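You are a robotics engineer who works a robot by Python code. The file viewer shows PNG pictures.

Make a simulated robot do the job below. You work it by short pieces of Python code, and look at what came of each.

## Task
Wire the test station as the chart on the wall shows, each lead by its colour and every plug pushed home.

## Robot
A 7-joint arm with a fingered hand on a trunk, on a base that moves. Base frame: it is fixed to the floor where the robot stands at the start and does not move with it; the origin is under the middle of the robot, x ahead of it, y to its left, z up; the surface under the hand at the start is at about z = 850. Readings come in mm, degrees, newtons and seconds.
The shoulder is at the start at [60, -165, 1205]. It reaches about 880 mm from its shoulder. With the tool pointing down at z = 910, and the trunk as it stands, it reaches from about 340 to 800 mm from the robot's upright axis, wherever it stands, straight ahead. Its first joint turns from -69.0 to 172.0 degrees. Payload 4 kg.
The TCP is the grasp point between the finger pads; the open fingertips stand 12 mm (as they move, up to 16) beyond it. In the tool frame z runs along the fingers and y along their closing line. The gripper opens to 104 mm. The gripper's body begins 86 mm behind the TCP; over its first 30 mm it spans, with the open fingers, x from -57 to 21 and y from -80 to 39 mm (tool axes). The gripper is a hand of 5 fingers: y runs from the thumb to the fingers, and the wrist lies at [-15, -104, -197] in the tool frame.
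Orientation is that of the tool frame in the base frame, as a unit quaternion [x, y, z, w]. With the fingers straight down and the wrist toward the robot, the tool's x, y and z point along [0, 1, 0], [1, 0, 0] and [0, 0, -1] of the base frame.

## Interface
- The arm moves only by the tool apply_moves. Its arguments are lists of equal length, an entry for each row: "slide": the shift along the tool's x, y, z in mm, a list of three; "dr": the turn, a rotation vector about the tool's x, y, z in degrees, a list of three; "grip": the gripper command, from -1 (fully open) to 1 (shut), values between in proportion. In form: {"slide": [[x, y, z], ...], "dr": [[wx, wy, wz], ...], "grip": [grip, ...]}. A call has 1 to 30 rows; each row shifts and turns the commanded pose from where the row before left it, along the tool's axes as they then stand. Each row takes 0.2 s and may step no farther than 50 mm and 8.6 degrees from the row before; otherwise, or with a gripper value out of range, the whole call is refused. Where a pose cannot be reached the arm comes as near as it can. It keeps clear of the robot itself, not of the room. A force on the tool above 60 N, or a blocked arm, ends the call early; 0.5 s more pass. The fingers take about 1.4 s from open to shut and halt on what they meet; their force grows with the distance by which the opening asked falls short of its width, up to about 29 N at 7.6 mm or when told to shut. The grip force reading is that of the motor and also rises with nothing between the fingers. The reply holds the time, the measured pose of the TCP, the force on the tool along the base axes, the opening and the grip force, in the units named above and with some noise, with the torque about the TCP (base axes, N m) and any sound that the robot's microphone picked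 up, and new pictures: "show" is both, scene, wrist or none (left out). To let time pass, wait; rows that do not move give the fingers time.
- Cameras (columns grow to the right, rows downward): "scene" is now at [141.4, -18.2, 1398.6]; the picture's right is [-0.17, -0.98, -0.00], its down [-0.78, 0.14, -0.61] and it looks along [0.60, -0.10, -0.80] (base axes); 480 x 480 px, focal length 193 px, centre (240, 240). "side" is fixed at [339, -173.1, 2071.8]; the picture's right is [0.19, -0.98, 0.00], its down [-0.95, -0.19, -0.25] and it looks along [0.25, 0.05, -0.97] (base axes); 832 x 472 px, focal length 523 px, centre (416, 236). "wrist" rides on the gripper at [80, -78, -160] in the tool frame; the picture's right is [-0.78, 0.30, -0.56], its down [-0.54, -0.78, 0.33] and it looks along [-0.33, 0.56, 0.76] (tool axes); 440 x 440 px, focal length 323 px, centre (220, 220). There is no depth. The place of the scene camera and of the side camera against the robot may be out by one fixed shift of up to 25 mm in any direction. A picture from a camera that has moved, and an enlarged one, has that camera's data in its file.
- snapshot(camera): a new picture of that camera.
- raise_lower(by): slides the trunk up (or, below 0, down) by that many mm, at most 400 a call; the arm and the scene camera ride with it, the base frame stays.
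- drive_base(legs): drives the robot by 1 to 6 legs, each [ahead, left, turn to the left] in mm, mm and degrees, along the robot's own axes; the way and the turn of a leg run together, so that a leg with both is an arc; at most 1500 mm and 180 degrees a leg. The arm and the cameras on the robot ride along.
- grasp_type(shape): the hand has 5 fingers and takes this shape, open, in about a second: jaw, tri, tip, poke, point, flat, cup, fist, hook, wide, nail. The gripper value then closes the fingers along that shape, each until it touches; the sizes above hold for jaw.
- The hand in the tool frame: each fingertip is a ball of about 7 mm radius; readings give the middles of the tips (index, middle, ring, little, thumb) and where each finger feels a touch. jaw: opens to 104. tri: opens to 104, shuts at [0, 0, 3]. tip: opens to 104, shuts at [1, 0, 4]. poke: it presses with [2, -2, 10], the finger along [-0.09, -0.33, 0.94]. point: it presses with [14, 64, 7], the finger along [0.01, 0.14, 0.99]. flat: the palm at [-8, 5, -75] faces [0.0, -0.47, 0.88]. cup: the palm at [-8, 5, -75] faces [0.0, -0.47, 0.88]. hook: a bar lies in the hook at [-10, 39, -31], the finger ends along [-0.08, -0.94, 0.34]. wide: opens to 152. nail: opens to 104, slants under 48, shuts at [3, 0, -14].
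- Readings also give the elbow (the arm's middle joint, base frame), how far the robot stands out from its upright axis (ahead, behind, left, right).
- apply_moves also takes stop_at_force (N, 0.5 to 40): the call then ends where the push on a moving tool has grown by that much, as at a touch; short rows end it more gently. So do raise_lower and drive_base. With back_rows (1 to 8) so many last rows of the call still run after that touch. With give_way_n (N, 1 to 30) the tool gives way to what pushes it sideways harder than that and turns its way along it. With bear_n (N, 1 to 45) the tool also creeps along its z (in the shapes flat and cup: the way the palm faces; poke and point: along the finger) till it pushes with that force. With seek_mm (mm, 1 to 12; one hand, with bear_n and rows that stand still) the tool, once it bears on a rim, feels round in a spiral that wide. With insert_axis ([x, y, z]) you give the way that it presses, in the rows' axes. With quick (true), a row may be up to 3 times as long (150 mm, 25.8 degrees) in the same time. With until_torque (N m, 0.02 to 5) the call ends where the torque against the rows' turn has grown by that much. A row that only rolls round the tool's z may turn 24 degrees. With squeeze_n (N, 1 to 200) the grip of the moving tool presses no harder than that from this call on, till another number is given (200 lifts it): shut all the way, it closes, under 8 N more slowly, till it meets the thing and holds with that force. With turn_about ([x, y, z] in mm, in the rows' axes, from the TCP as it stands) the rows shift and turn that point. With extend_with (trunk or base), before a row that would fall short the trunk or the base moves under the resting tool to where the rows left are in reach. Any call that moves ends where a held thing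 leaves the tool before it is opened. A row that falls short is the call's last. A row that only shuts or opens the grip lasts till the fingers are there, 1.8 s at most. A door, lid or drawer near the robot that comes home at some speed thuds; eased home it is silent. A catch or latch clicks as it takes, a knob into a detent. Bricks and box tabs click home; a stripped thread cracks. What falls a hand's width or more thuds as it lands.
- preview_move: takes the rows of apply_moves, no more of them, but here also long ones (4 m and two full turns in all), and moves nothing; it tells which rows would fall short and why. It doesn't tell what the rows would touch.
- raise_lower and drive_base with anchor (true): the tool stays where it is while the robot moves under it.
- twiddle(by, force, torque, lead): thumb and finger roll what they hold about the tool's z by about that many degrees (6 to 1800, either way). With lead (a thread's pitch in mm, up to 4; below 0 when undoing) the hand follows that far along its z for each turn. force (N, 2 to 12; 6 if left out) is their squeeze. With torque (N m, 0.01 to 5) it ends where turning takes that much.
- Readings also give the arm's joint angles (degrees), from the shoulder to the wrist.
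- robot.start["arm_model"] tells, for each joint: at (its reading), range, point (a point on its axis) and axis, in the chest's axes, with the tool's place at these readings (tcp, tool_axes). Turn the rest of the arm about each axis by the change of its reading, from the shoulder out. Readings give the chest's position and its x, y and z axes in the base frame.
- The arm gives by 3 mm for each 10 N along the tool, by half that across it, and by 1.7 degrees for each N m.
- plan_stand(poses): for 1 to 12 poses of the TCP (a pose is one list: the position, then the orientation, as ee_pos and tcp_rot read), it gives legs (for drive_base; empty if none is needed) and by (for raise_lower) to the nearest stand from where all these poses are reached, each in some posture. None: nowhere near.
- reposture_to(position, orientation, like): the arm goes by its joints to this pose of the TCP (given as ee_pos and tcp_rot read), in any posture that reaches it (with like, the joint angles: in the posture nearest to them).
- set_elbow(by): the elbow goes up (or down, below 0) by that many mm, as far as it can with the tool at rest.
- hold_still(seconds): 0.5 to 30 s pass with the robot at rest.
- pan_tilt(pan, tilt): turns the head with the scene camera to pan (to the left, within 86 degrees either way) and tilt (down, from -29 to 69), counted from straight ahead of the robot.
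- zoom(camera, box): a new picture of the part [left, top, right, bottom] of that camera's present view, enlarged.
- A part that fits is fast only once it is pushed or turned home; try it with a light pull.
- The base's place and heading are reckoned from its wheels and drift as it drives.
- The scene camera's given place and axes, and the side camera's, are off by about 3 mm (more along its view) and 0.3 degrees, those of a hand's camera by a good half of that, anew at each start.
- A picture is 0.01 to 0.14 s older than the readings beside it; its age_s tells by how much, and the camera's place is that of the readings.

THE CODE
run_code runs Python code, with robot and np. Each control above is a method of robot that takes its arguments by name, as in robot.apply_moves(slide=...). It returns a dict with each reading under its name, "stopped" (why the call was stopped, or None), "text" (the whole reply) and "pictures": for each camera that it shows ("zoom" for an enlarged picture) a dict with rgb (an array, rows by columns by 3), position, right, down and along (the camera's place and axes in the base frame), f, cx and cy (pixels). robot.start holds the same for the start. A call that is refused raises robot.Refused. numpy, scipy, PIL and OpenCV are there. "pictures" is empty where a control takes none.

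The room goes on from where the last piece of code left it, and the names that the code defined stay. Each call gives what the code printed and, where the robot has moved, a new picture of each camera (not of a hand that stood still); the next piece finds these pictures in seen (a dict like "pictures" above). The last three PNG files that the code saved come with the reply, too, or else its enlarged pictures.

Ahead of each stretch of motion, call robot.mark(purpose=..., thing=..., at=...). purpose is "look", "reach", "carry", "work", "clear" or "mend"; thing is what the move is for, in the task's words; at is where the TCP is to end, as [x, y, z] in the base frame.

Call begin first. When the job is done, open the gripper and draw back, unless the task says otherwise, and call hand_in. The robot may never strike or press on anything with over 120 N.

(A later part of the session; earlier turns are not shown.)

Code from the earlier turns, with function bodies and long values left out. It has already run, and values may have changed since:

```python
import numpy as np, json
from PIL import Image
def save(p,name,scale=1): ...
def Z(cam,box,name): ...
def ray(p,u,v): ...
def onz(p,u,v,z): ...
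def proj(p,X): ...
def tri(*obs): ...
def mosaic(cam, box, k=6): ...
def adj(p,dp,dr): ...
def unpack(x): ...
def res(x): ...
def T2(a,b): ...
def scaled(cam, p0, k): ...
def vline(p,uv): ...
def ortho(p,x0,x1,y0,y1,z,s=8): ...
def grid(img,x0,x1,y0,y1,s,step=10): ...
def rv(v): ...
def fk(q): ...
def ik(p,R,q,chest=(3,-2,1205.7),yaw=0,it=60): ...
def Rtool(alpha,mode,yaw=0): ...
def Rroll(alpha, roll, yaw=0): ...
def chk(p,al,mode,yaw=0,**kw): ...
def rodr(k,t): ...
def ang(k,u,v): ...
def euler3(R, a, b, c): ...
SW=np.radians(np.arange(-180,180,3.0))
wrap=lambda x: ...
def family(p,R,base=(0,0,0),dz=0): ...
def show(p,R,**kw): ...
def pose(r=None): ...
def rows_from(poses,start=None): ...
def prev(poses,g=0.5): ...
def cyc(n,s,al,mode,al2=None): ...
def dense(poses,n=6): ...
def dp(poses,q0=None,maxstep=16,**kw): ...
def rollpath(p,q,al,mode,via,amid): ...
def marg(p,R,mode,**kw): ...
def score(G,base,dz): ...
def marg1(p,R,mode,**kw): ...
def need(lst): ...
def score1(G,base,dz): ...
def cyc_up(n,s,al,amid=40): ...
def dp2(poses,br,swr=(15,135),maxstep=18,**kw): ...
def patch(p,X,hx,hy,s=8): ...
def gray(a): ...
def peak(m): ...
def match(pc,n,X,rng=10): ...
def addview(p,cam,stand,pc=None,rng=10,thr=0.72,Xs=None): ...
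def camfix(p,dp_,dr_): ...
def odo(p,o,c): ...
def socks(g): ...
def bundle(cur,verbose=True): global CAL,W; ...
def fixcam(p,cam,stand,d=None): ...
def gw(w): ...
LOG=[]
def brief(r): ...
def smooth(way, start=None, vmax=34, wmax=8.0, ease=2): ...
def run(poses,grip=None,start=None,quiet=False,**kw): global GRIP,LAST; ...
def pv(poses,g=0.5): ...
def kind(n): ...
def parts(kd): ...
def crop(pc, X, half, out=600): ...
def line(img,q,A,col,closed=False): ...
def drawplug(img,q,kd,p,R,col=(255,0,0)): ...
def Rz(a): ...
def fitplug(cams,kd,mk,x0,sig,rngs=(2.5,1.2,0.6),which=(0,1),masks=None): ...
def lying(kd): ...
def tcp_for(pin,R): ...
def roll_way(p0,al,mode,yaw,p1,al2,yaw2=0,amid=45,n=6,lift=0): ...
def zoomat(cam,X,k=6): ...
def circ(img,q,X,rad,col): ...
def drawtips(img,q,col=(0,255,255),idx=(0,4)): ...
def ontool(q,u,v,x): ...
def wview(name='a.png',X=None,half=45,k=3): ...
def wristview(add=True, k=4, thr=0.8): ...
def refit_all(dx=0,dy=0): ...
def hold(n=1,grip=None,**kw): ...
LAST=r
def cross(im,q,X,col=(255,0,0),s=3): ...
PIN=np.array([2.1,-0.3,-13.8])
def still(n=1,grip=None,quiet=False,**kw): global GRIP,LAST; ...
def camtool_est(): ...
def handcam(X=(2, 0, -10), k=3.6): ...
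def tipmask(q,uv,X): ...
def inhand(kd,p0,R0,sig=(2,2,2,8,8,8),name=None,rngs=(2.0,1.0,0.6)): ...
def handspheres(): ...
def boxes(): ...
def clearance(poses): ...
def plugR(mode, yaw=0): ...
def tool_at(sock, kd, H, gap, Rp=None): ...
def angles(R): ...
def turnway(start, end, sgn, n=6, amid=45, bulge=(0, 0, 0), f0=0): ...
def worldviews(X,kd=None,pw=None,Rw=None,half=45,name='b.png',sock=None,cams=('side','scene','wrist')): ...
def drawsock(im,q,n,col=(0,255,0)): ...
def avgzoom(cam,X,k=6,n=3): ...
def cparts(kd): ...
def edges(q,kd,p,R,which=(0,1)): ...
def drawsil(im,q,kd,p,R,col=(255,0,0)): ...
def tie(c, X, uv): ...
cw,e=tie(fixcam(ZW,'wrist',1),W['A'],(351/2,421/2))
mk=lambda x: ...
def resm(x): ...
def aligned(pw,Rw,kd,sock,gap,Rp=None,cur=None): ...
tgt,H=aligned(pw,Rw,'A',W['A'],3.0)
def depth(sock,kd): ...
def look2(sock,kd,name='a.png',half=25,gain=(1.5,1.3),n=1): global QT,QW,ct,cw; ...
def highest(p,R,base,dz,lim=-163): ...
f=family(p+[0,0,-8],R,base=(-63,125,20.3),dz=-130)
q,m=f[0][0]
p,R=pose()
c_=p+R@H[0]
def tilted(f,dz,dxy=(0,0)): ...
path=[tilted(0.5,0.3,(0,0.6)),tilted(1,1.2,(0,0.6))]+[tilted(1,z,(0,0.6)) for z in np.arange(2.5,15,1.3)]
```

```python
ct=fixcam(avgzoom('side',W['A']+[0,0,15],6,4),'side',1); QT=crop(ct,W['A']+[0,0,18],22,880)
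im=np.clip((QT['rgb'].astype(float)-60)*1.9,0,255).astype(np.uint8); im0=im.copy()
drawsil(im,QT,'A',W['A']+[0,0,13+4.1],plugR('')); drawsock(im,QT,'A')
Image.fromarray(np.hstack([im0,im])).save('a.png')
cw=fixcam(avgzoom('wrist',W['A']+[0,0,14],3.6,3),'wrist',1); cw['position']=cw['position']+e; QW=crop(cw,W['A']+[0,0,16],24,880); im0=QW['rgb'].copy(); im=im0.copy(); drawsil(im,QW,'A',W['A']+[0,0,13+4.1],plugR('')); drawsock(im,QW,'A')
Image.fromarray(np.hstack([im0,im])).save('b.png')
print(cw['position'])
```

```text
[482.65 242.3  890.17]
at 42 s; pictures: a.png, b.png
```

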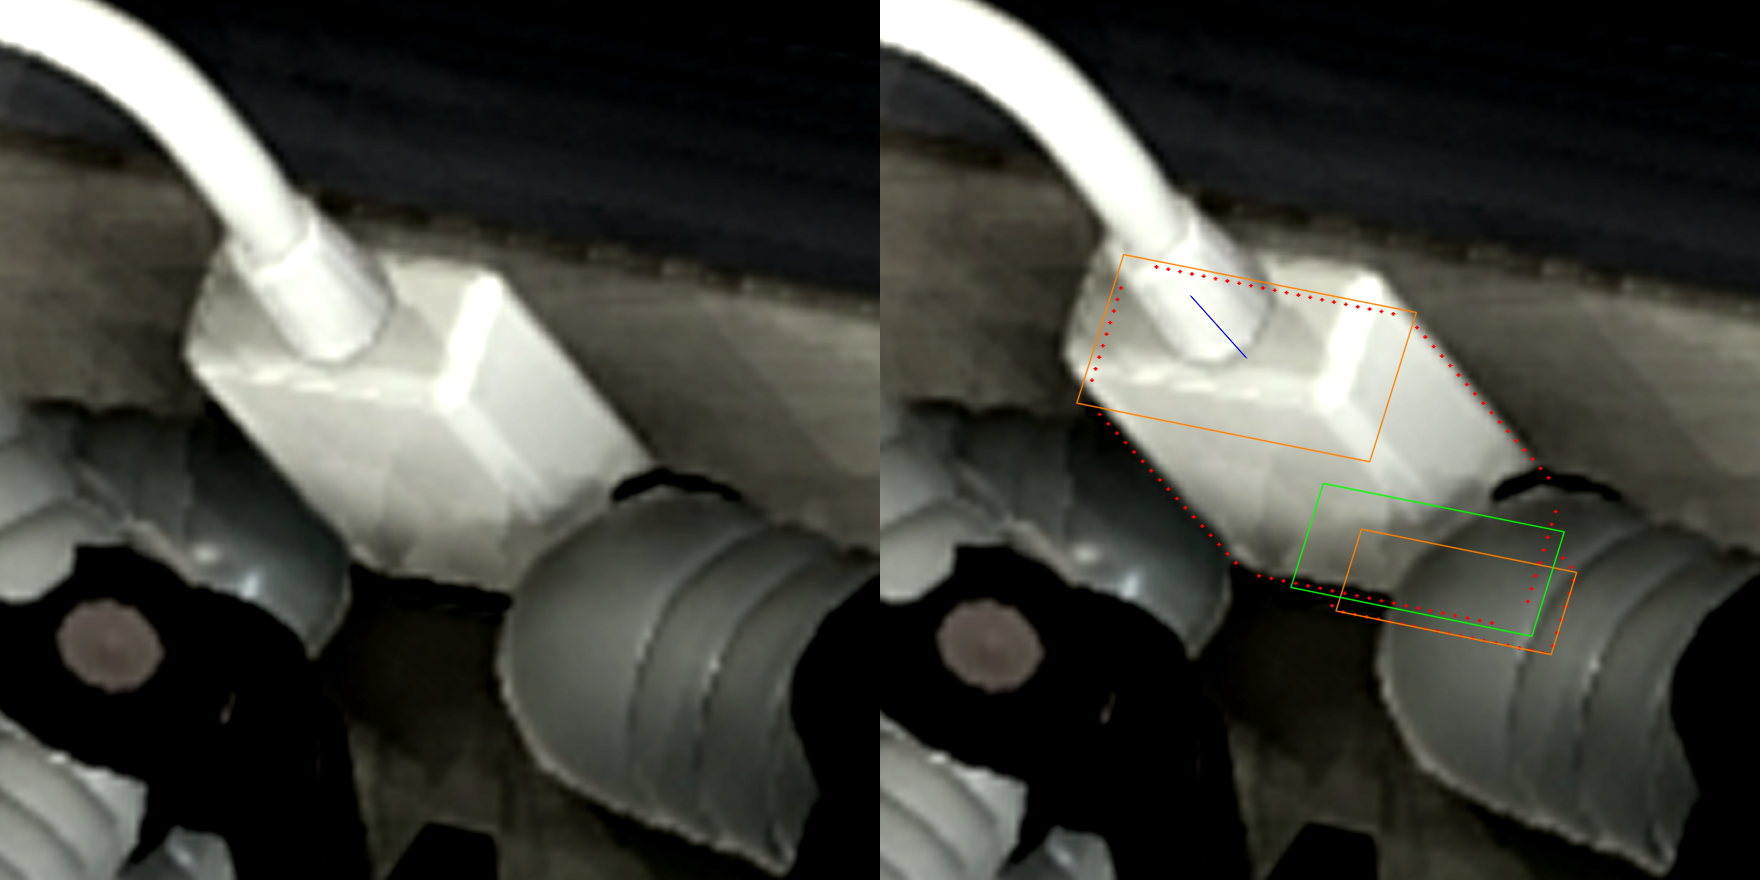

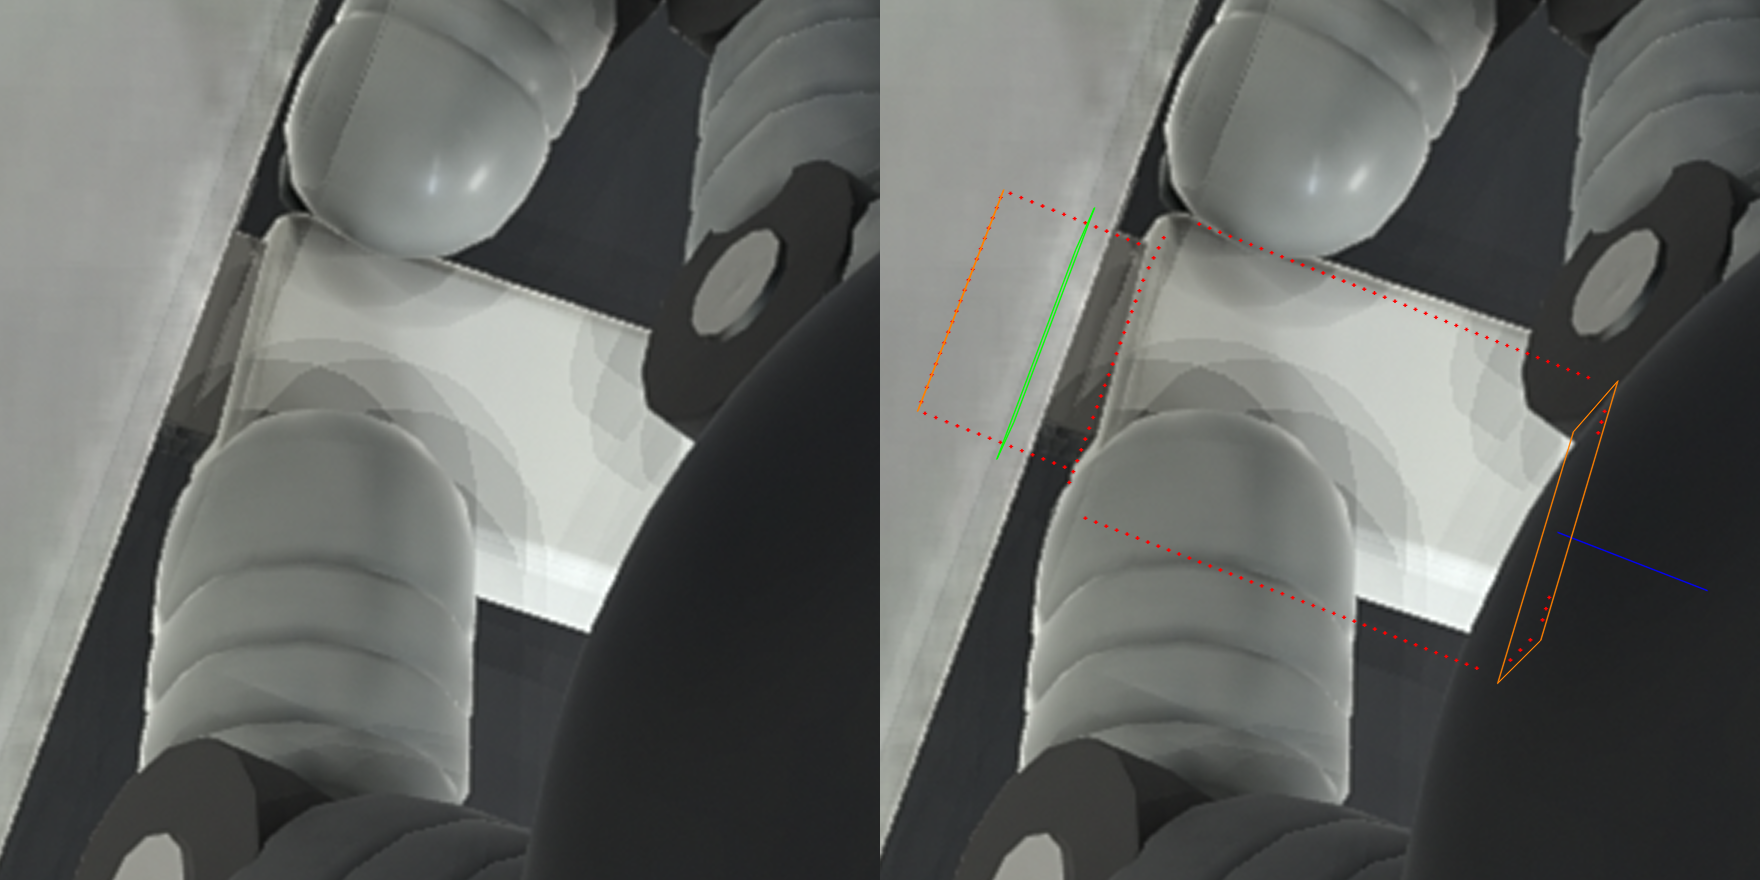

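```python
robot.mark(purpose='mend',thing='white lead, large plug, in charger A',at=[669,321,911])
p,R=pose()
r=run([(p+[-0.3,-0.4,1.2],R),(p+[-0.6,-0.7,2.6],R)],start=(p,R))
r=still(1,grip=gw(20))
p,R=pose(); d=depth('A','A'); t=p+[2.4-d[0],-1.2-d[1],0]; t[2]=911.2
r=run(smooth([(t,R)],vmax=5,ease=1))
look2('A','A',gain=(1.5,1.1))
```

```text
t 42.3 p [666.8, 321.8, 900.2] F [-0.7, -1.3, 5.6] T [-0.03, 0.02, 0.0] w 10.0 ff 18.3 q [57, 30, -55, 89, -160, 43, 145] el [352, -63, 919]
   > touch: [[0.1, 7.0, -8.7], -, -, -, [-0.9, -9.3, -10.4]]
   > joints allow a turn about the tool's z of: [0.0, -260.0]
   tips [3.4, 11.9, -12.9] [1.4, -13.9, -14.8]
   err [ 0.3  0.6 -2.6] [-0.06  0.    0.1 ]
t 44.8 p [665.2, 321.4, 900.8] F [0.5, -0.2, 0.6] T [-0.03, 0.02, 0.03] w 20.2 ff 0.2 q [57, 30, -55, 90, -160, 43, 146] el [352, -63, 919]
   > mean force: [-0.48, -0.54, 0.36]
   > joints allow a turn about the tool's z of: [0.0, -260.0]
   tips [3.1, 18.1, -12.8] [3.3, -17.7, -15.5]
t 45.9 p [669.1, 322.4, 907.6] F [0.3, 0.4, -0.1] T [-0.02, 0.01, -0.02] w 20.2 ff 0.0 q [58, 29, -55, 89, -159, 44, 144] el [351, -60, 923]
   > joints allow a turn about the tool's z of: [0.0, -260.0]
   tips [3.1, 18.1, -12.8] [3.3, -17.7, -15.5]
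   err [-0.25  1.11 -3.6 ] [ 0.06 -0.   -0.1 ]
at 46 s; pictures: scene, wrist, side, a.png
```

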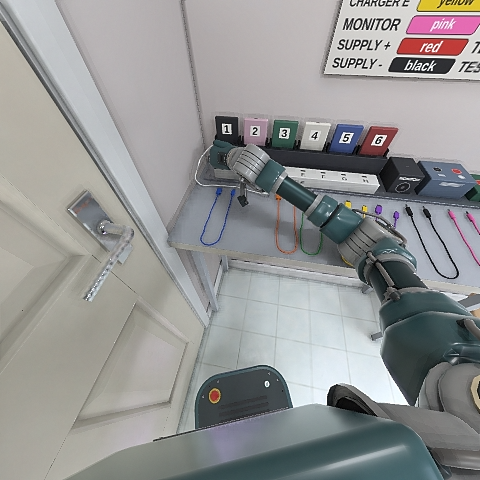

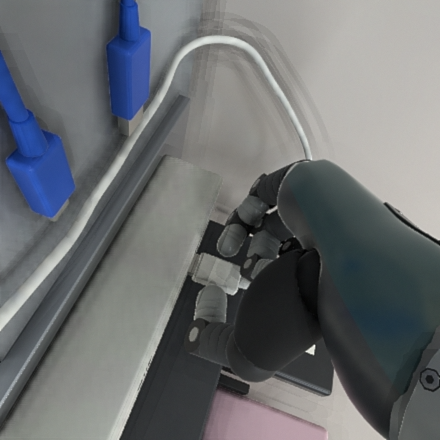

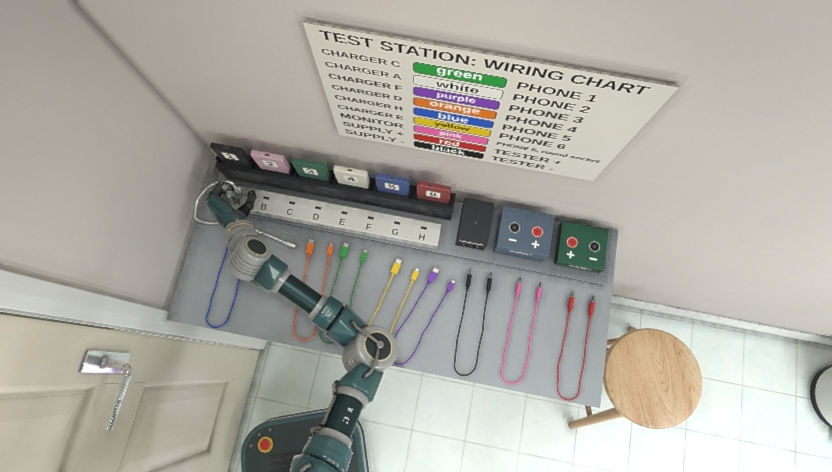

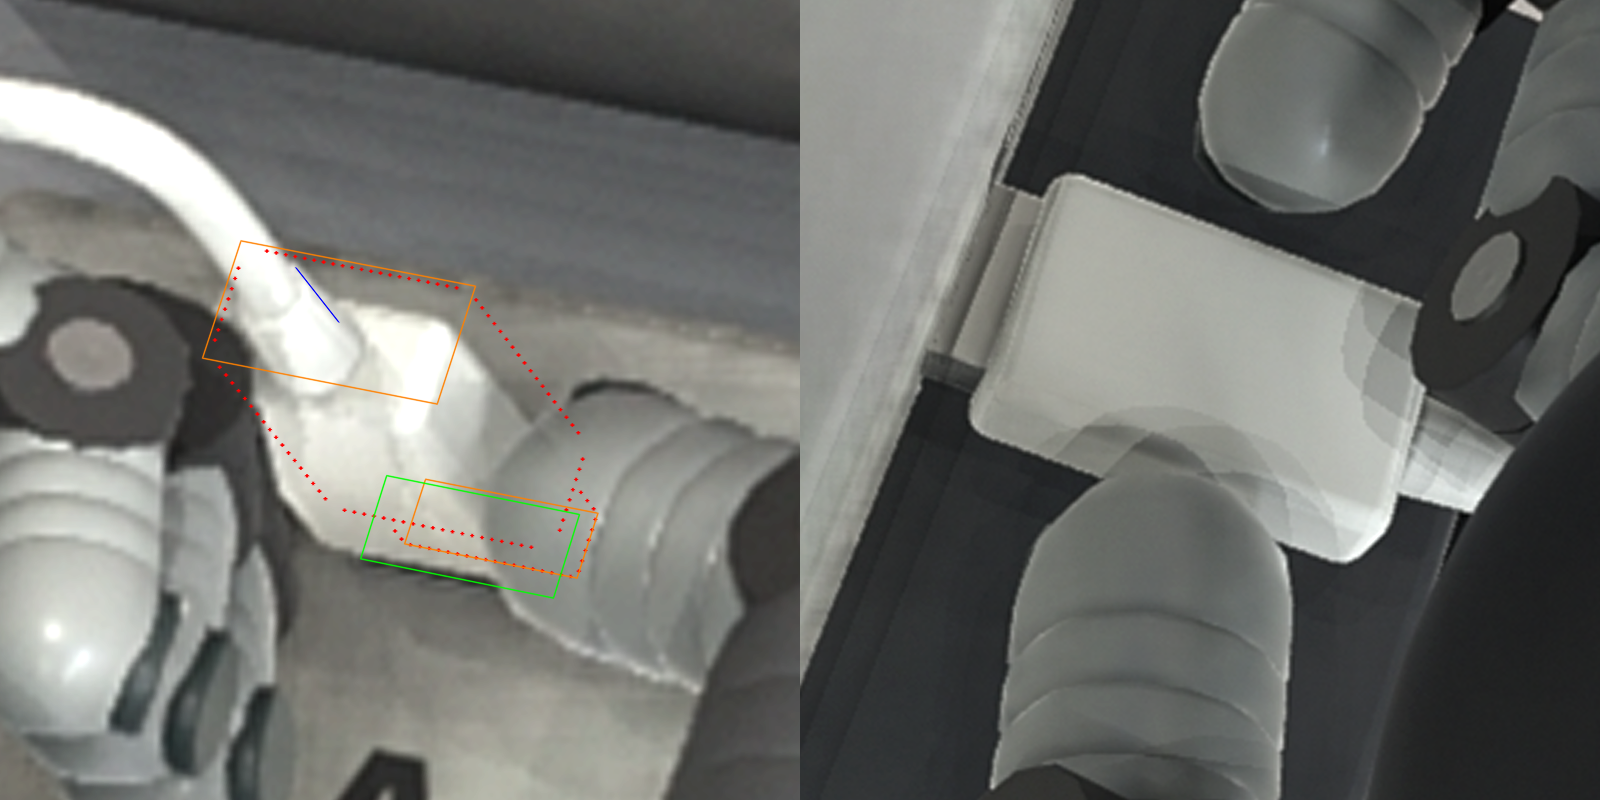

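```python
for r_ in LOG[-7:]: print(r_['clock'],r_['ee_pos'],r_['elbow'],r_['joint angles'],r_['chest position'])
Z('scene',[300,170,450,320],'a.png'); Z('side',[290,290,470,392],'b.png')
q=np.array(LAST['joint angles']); pp,RR,pts,axs=fk(q); C=np.array(LAST['chest axes']).T; print((pts@C.T+LAST['chest position']).round(),(axs@C.T).round(2),C@pp+LAST['chest position'])
```

```text
35.1 [668.8, 322.4, 924.9] [374.8, -98.1, 1014.9] [76.7, 38.3, -80.8, 88.6, -150.1, 29.2, 154.1] [-58.4, 123.2, 1075.9]
36.6 [666.0, 322.5, 915.6] [366.1, -70.5, 959.6] [65.3, 33.1, -66.4, 90.1, -162.9, 41.6, 156.7] [-58.4, 123.5, 1073.8]
38.8 [666.1, 320.9, 908.2] [350.8, -63.4, 921.4] [57.2, 29.6, -55.2, 90.0, -163.0, 43.2, 146.4] [-59.2, 123.9, 1076.0]
41.7 [667.1, 321.9, 900.2] [348.7, -58.9, 919.8] [57.0, 29.3, -55.0, 88.8, -160.7, 42.6, 145.5] [-59.9, 122.1, 1075.6]
42.3 [666.8, 321.8, 900.2] [352.4, -62.9, 919.0] [57.0, 29.5, -55.0, 89.1, -160.5, 42.9, 145.4] [-59.0, 121.8, 1076.0]
44.8 [665.2, 321.4, 900.8] [352.4, -62.9, 919.0] [57.0, 29.5, -54.8, 89.5, -160.5, 43.4, 145.5] [-58.1, 123.0, 1076.5]
45.9 [669.1, 322.4, 907.6] [351.4, -59.6, 923.2] [58.0, 29.4, -54.6, 88.8, -159.2, 43.5, 144.5] [-58.1, 123.0, 1076.5]
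[[  28.   56. 1076.]
 [  52.  -10. 1076.]
 [ 140.  -30. 1029.]
 [ 353.  -61.  925.]
 [ 409.   26.  943.]
 [ 491.  219. 1001.]
 [ 531.  252.  984.]] [[ 0.35 -0.94 -0.  ]
 [-0.5  -0.18 -0.85]
 [ 0.86 -0.2  -0.46]
 [ 0.36 -0.41  0.84]
 [ 0.38  0.89  0.27]
 [-0.64  0.46 -0.62]
 [ 0.74  0.6  -0.31]] [666.83 322.61 910.84]
at 46 s; pictures: a.png, b.png
```

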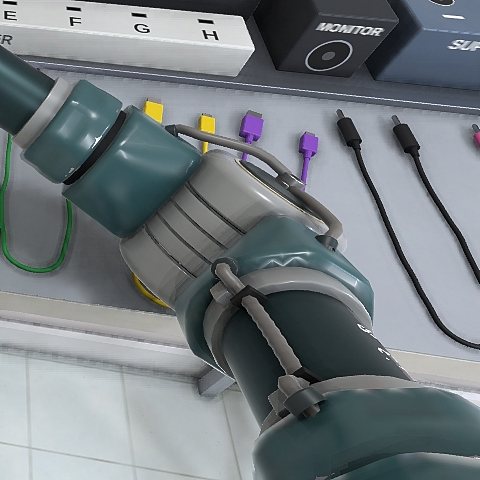

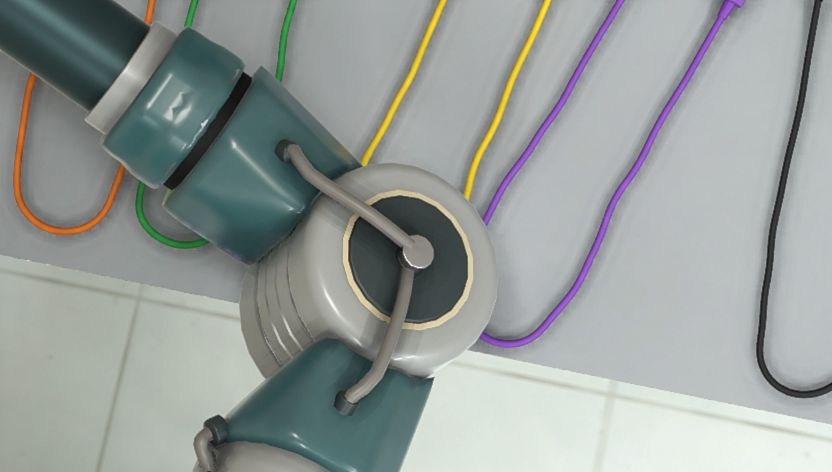

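```python
r=robot.set_elbow(by=55); LAST=r; LOG.append(r); brief(r)
p,R=pose(); Q=rv(np.array([0,1,0.])*np.radians(2)); c_=p+R@PIN
d=depth('A','A'); print(d)
t=c_+Q@(p-c_)+[2.4-d[0],-1.3-d[1],1.5]
r=run([((p+t)/2,rv(np.array([0,1,0.])*np.radians(1))@R),(t,Q@R),(t,Q@R)])
look2('A','A',gain=(1.5,1.1))
```

```text
t 47.0 p [669.6, 322.4, 907.4] F [-0.1, 0.3, 0.1] T [0.01, 0.04, 0.04] w 20.2 ff 0.0 q [69, 34, -72, 89, -160, 39, 160] el [368, -76, 975]
   tips [3.1, 18.1, -12.8] [3.3, -17.7, -15.5]
[ 2.71 -0.14 -4.63]
t 47.7 p [669.6, 322.1, 909.6] F [0.2, -0.7, 0.5] T [0.0, 0.02, 0.01] w 20.2 ff 0.1 q [67, 34, -68, 88, -156, 40, 156] el [369, -77, 971]
   > joints allow a turn about the tool's z of: [0.0, -260.0]
   tips [3.1, 18.1, -12.8] [3.3, -17.7, -15.5]
   err [0.44 0.86 1.17] [ 0.15 -0.03 -0.04]
at 48 s; pictures: scene, wrist, side, a.png
```

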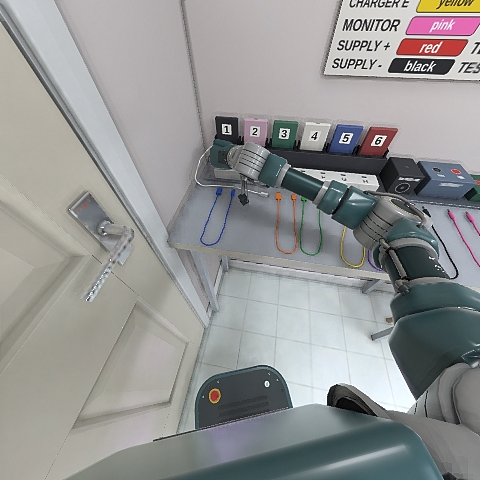

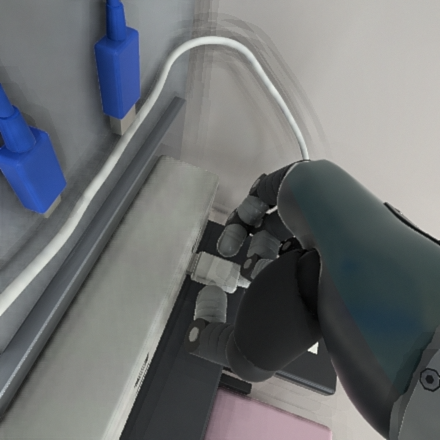

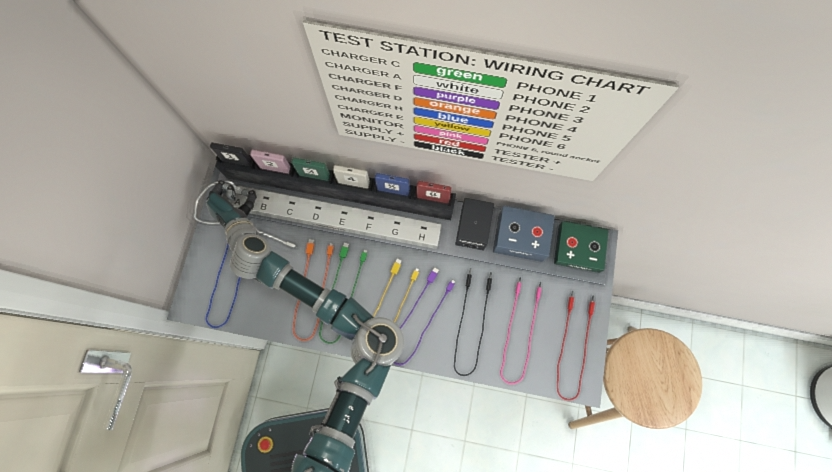

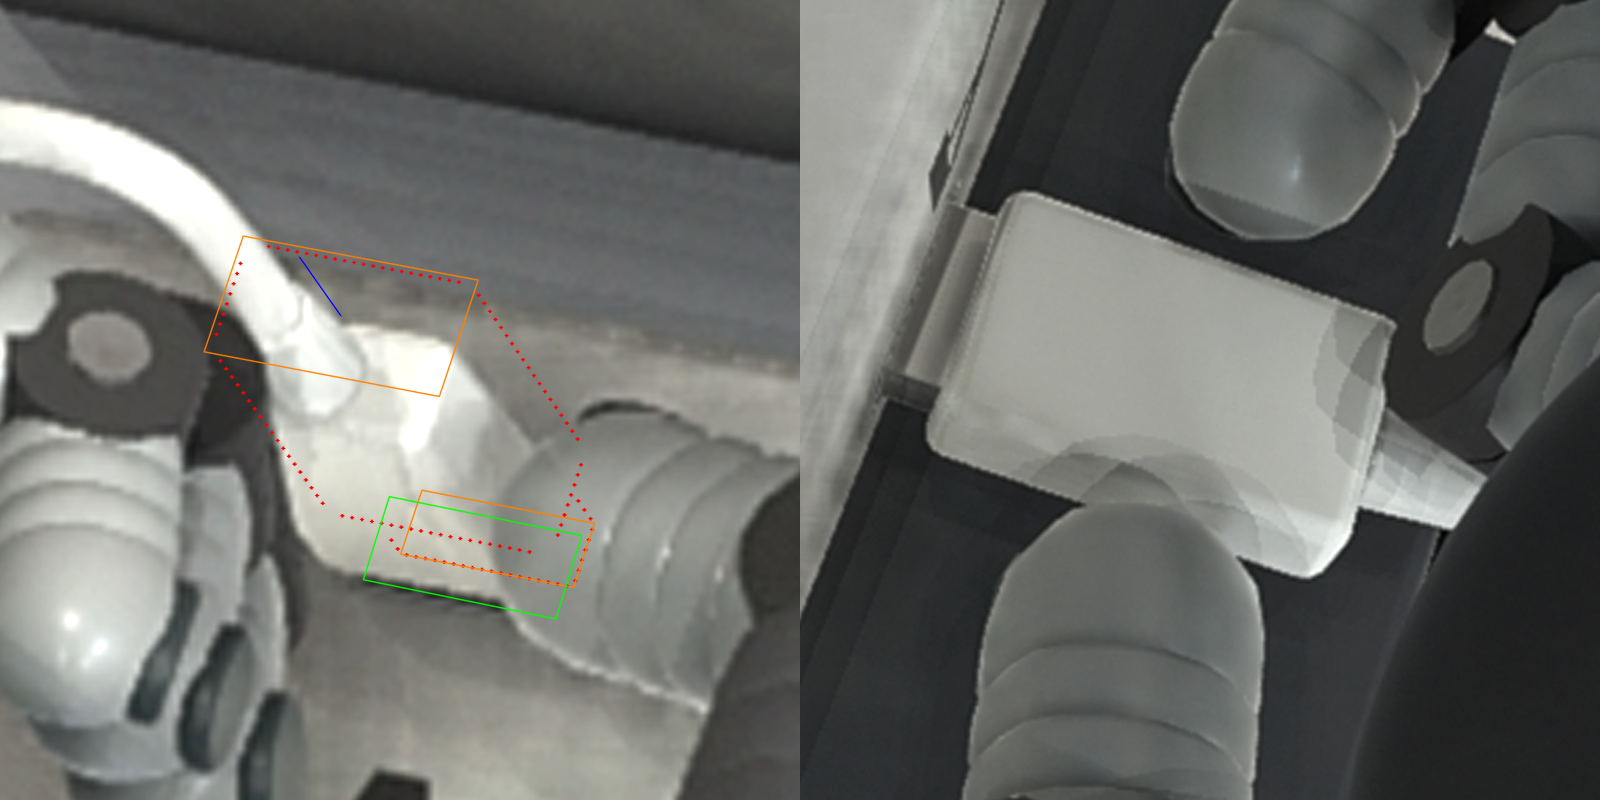

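```python
robot.mark(purpose='work',thing='white lead, large plug, into charger A',at=[669,322,905])
r=still(1,grip=1,squeeze_n=26)
p,R=pose()
r=run([(p-[0,0,z],R) for z in np.arange(1.2,11,1.2)],stop_at_force=17); print(pose()[0]-p)
look2('A','A',gain=(1.5,1.1))
```

```text
t 49.0 p [669.8, 322.2, 909.4] F [0.7, -0.4, -0.1] T [0.04, 0.0, -0.01] w 10.0 ff 25.8 q [67, 34, -68, 88, -156, 40, 156] el [369, -77, 971]
   > mean force: [-0.09, 0.43, 0.24]
   > touch: [[4.6, 7.9, -10.1], -, -, -, [1.6, -7.8, -11.5]]
   > joints allow a turn about the tool's z of: [0.0, -260.0]
   tips [2.9, 12.2, -13.0] [2.0, -13.1, -15.6]
t 51.0 p [669.5, 320.7, 907.0] F [1.8, 2.0, 12.9] T [0.03, 0.13, -0.06] w 9.2 ff 26.0 q [62, 32, -61, 88, -157, 42, 150] el [360, -67, 943]
   > touch: [[3.8, 8.9, -10.0], -, -, -, [0.8, -7.7, -10.8]]
   > joints allow a turn about the tool's z of: [0.0, -260.0]
   tips [4.4, 13.4, -13.0] [-0.9, -11.9, -16.0]
   err [-0.3 -1.5  8.4] [ 0.51 -0.31  0.06]
[-0.3 -1.5 -2.4]
at 51 s; pictures: scene, wrist, side, a.png
```

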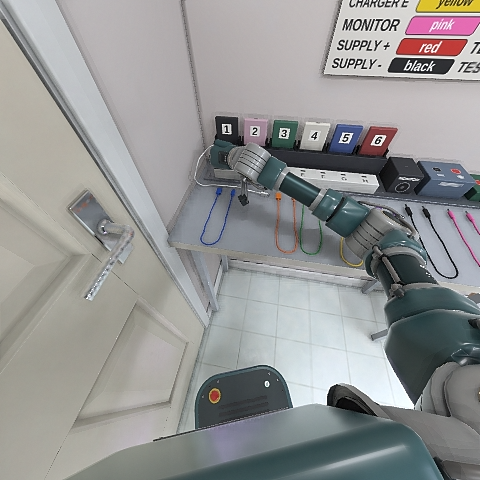

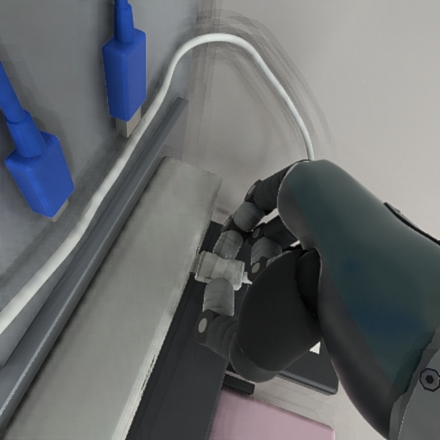

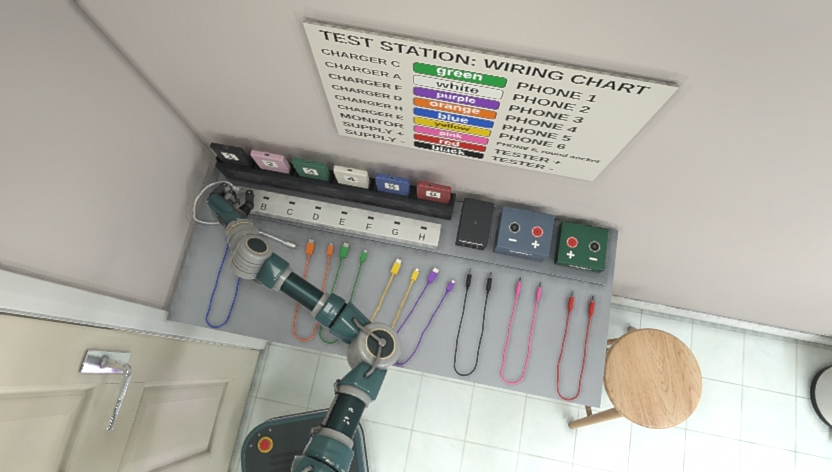

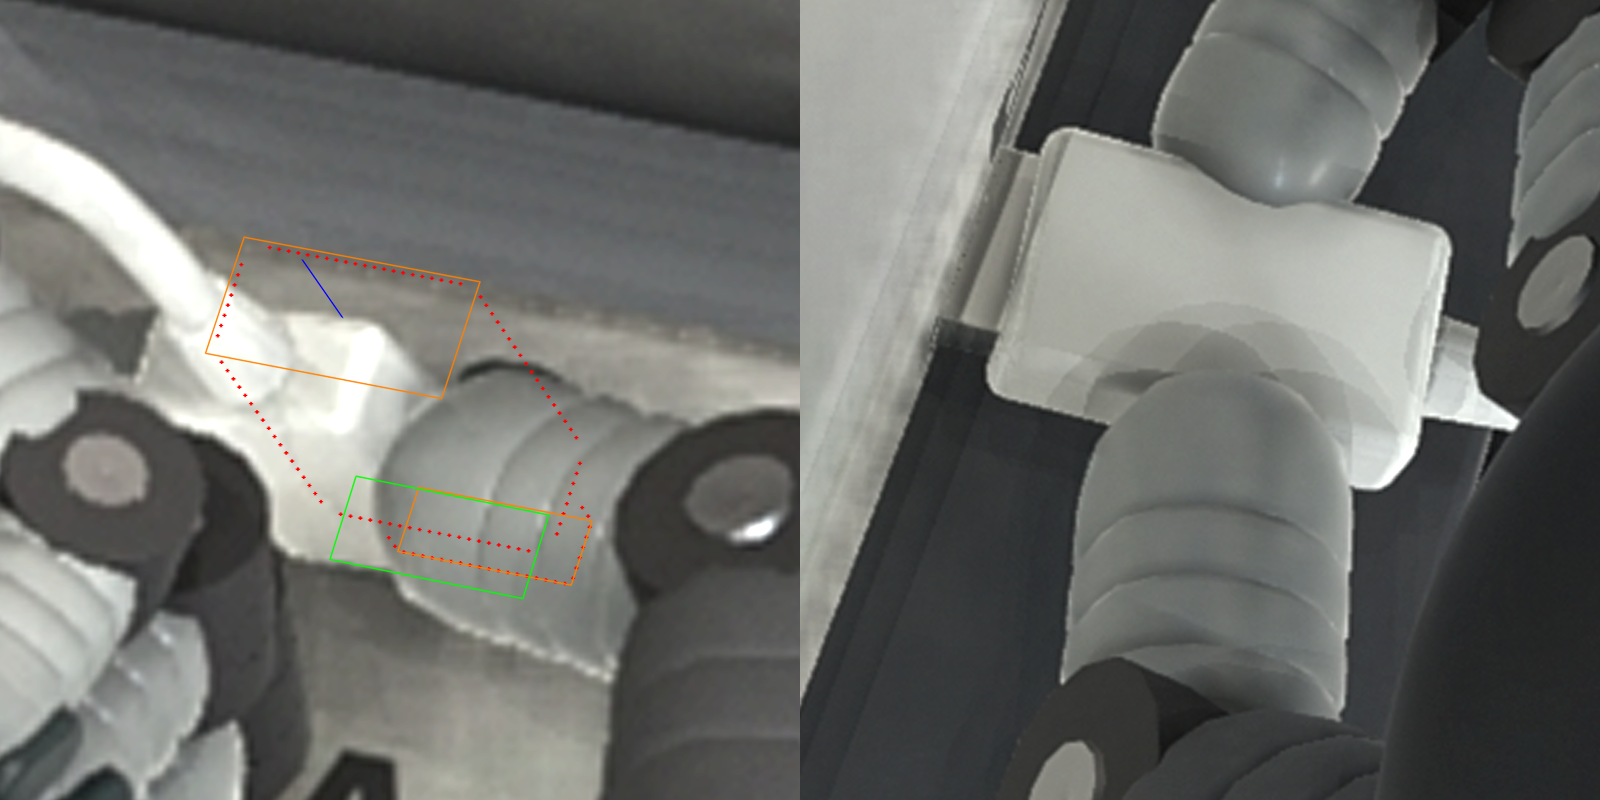

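```python
p,R=pose()
r=run([(p+[0,-0.3*i,-1.9*i],R) for i in range(1,5)],stop_at_force=12); print(pose()[0]-p)
look2('A','A',gain=(1.5,1.1))
```

```text
t 52.0 p [670.4, 320.9, 901.2] F [2.0, -0.3, 16.2] T [0.05, 0.17, -0.04] w 9.2 ff 26.6 q [61, 32, -60, 88, -157, 41, 150] el [357, -69, 942]
   > touch: [[4.5, 7.9, -10.6], -, -, -, [1.3, -6.7, -12.1]]
   > joints allow a turn about the tool's z of: [0.0, -260.0]
   > heard: snap
   tips [4.4, 13.4, -13.0] [-0.9, -11.9, -16.0]
   err [0.9 1.4 1.8] [ 0.1  -0.1   0.06]
[ 0.9  0.2 -5.8]
at 52 s; pictures: scene, wrist, side, a.png
```

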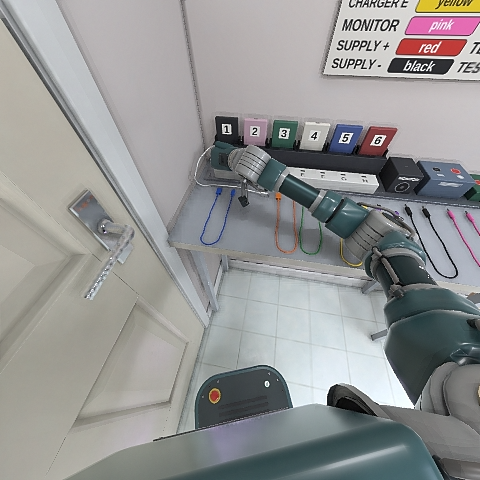

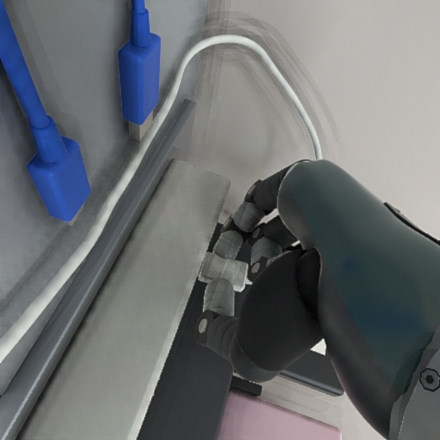

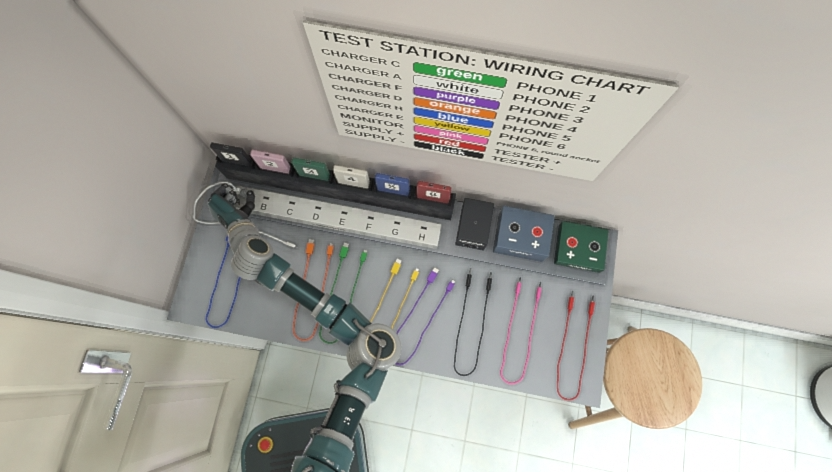

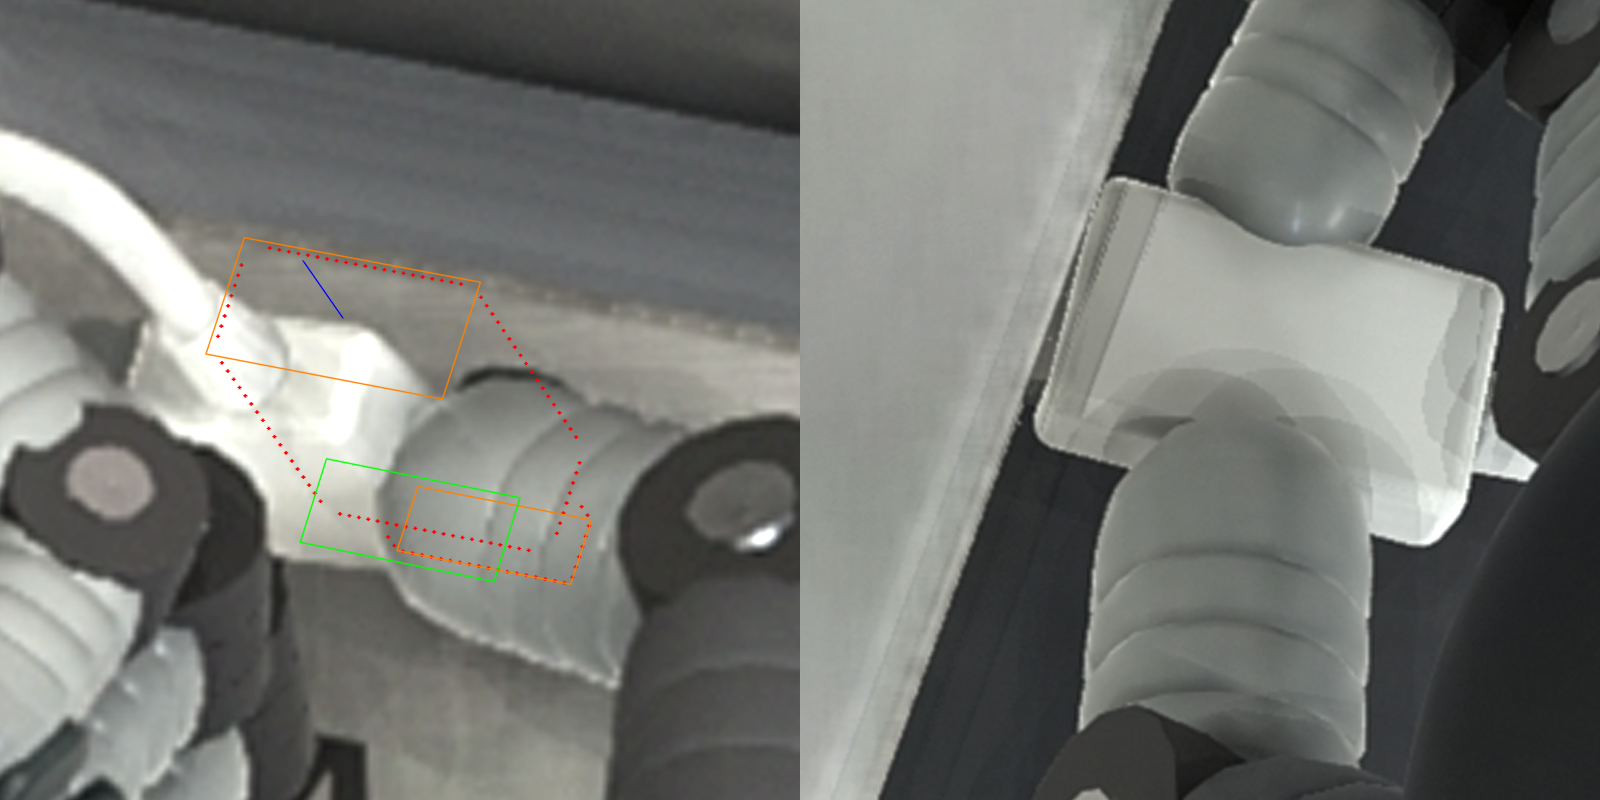

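```python
p,R=pose()
r=run([(p+[0,0,z],R) for z in (3,7,10,12,13.5,13.5,13.5)]); print(pose()[0]-p)
look2('A','A',gain=(1.5,1.1))
```

```text
t 53.5 p [669.2, 320.8, 904.6] F [2.3, 1.7, 2.7] T [0.01, 0.0, -0.05] w 9.1 ff 25.6 q [62, 32, -60, 88, -156, 42, 149] el [361, -70, 944]
   > mean force: [1.5, 1.57, 2.28]
   > touch: [[4.1, 8.9, -11.5], -, -, -, [2.1, -8.5, -12.9]]
   > joints allow a turn about the tool's z of: [0.0, -260.0]
   tips [4.7, 11.8, -13.0] [2.1, -12.6, -15.6]
   err [ -1.2  -0.1 -10.1] [-0.51  0.35 -0.05]
[-1.2 -0.1  3.4]
at 54 s; pictures: scene, wrist, side, a.png
```

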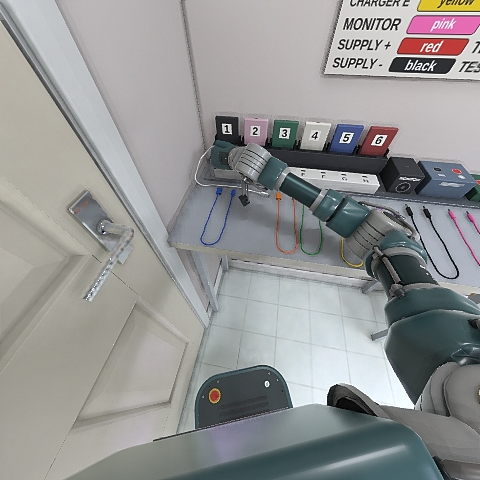

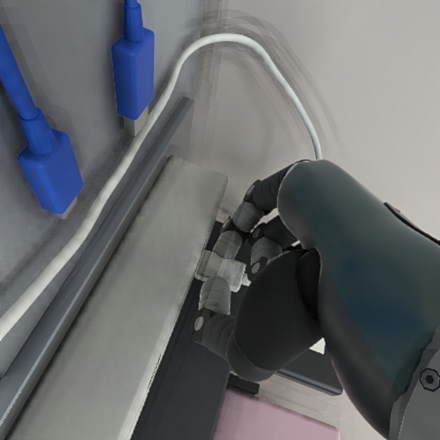

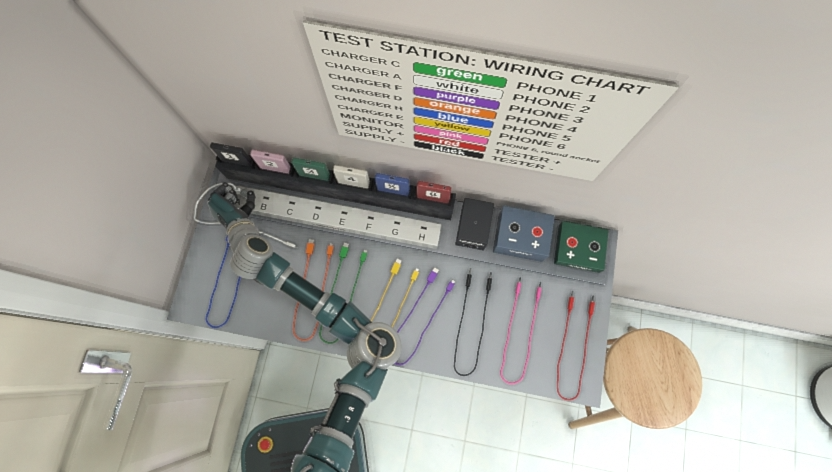

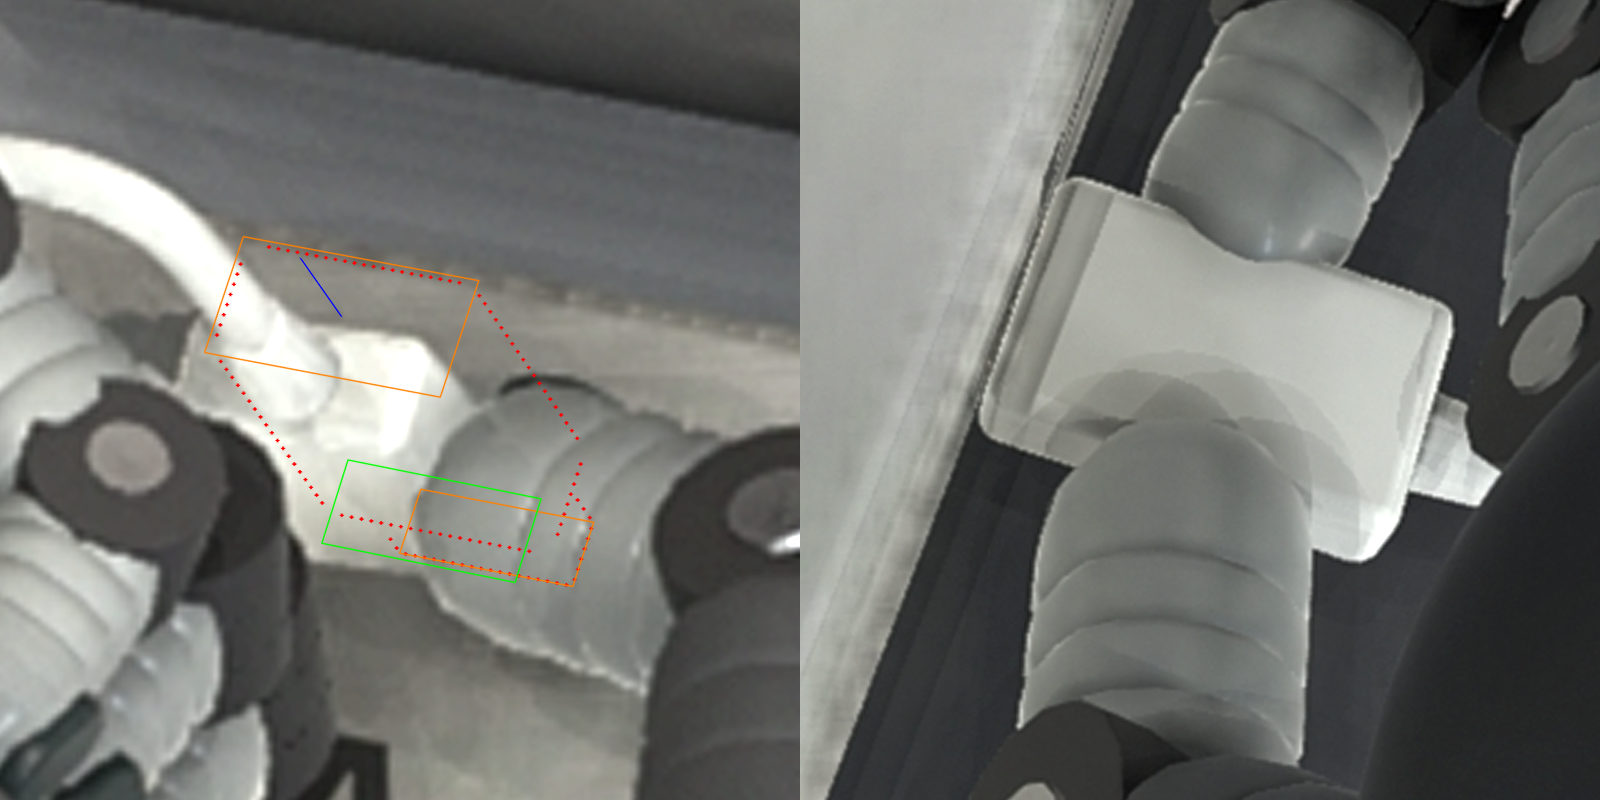

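```python
p,R=pose()
r=run([(p+[0,0,z],R) for z in (2.5,5,5,5)]); print(pose()[0]-p)
look2('A','A',gain=(1.5,1.1))
```

```text
t 55.2 p [670.7, 318.9, 909.7] F [2.0, -0.3, -1.8] T [-0.03, -0.13, 0.0] w 8.4 ff 25.9 q [62, 32, -60, 89, -156, 43, 148] el [361, -71, 945]
   > mean force: [1.15, 0.54, -0.87]
   > touch: [[5.5, 7.8, -11.4], -, -, -, [4.3, -8.3, -13.3]]
   > joints allow a turn about the tool's z of: [0.0, -260.0]
   tips [3.3, 10.9, -13.2] [4.9, -13.0, -14.3]
   err [ 1.5 -1.9  0.1] [-0.03 -0.19 -0.16]
[ 1.5 -1.9  5.1]
at 55 s; pictures: scene, wrist, side, a.png
```

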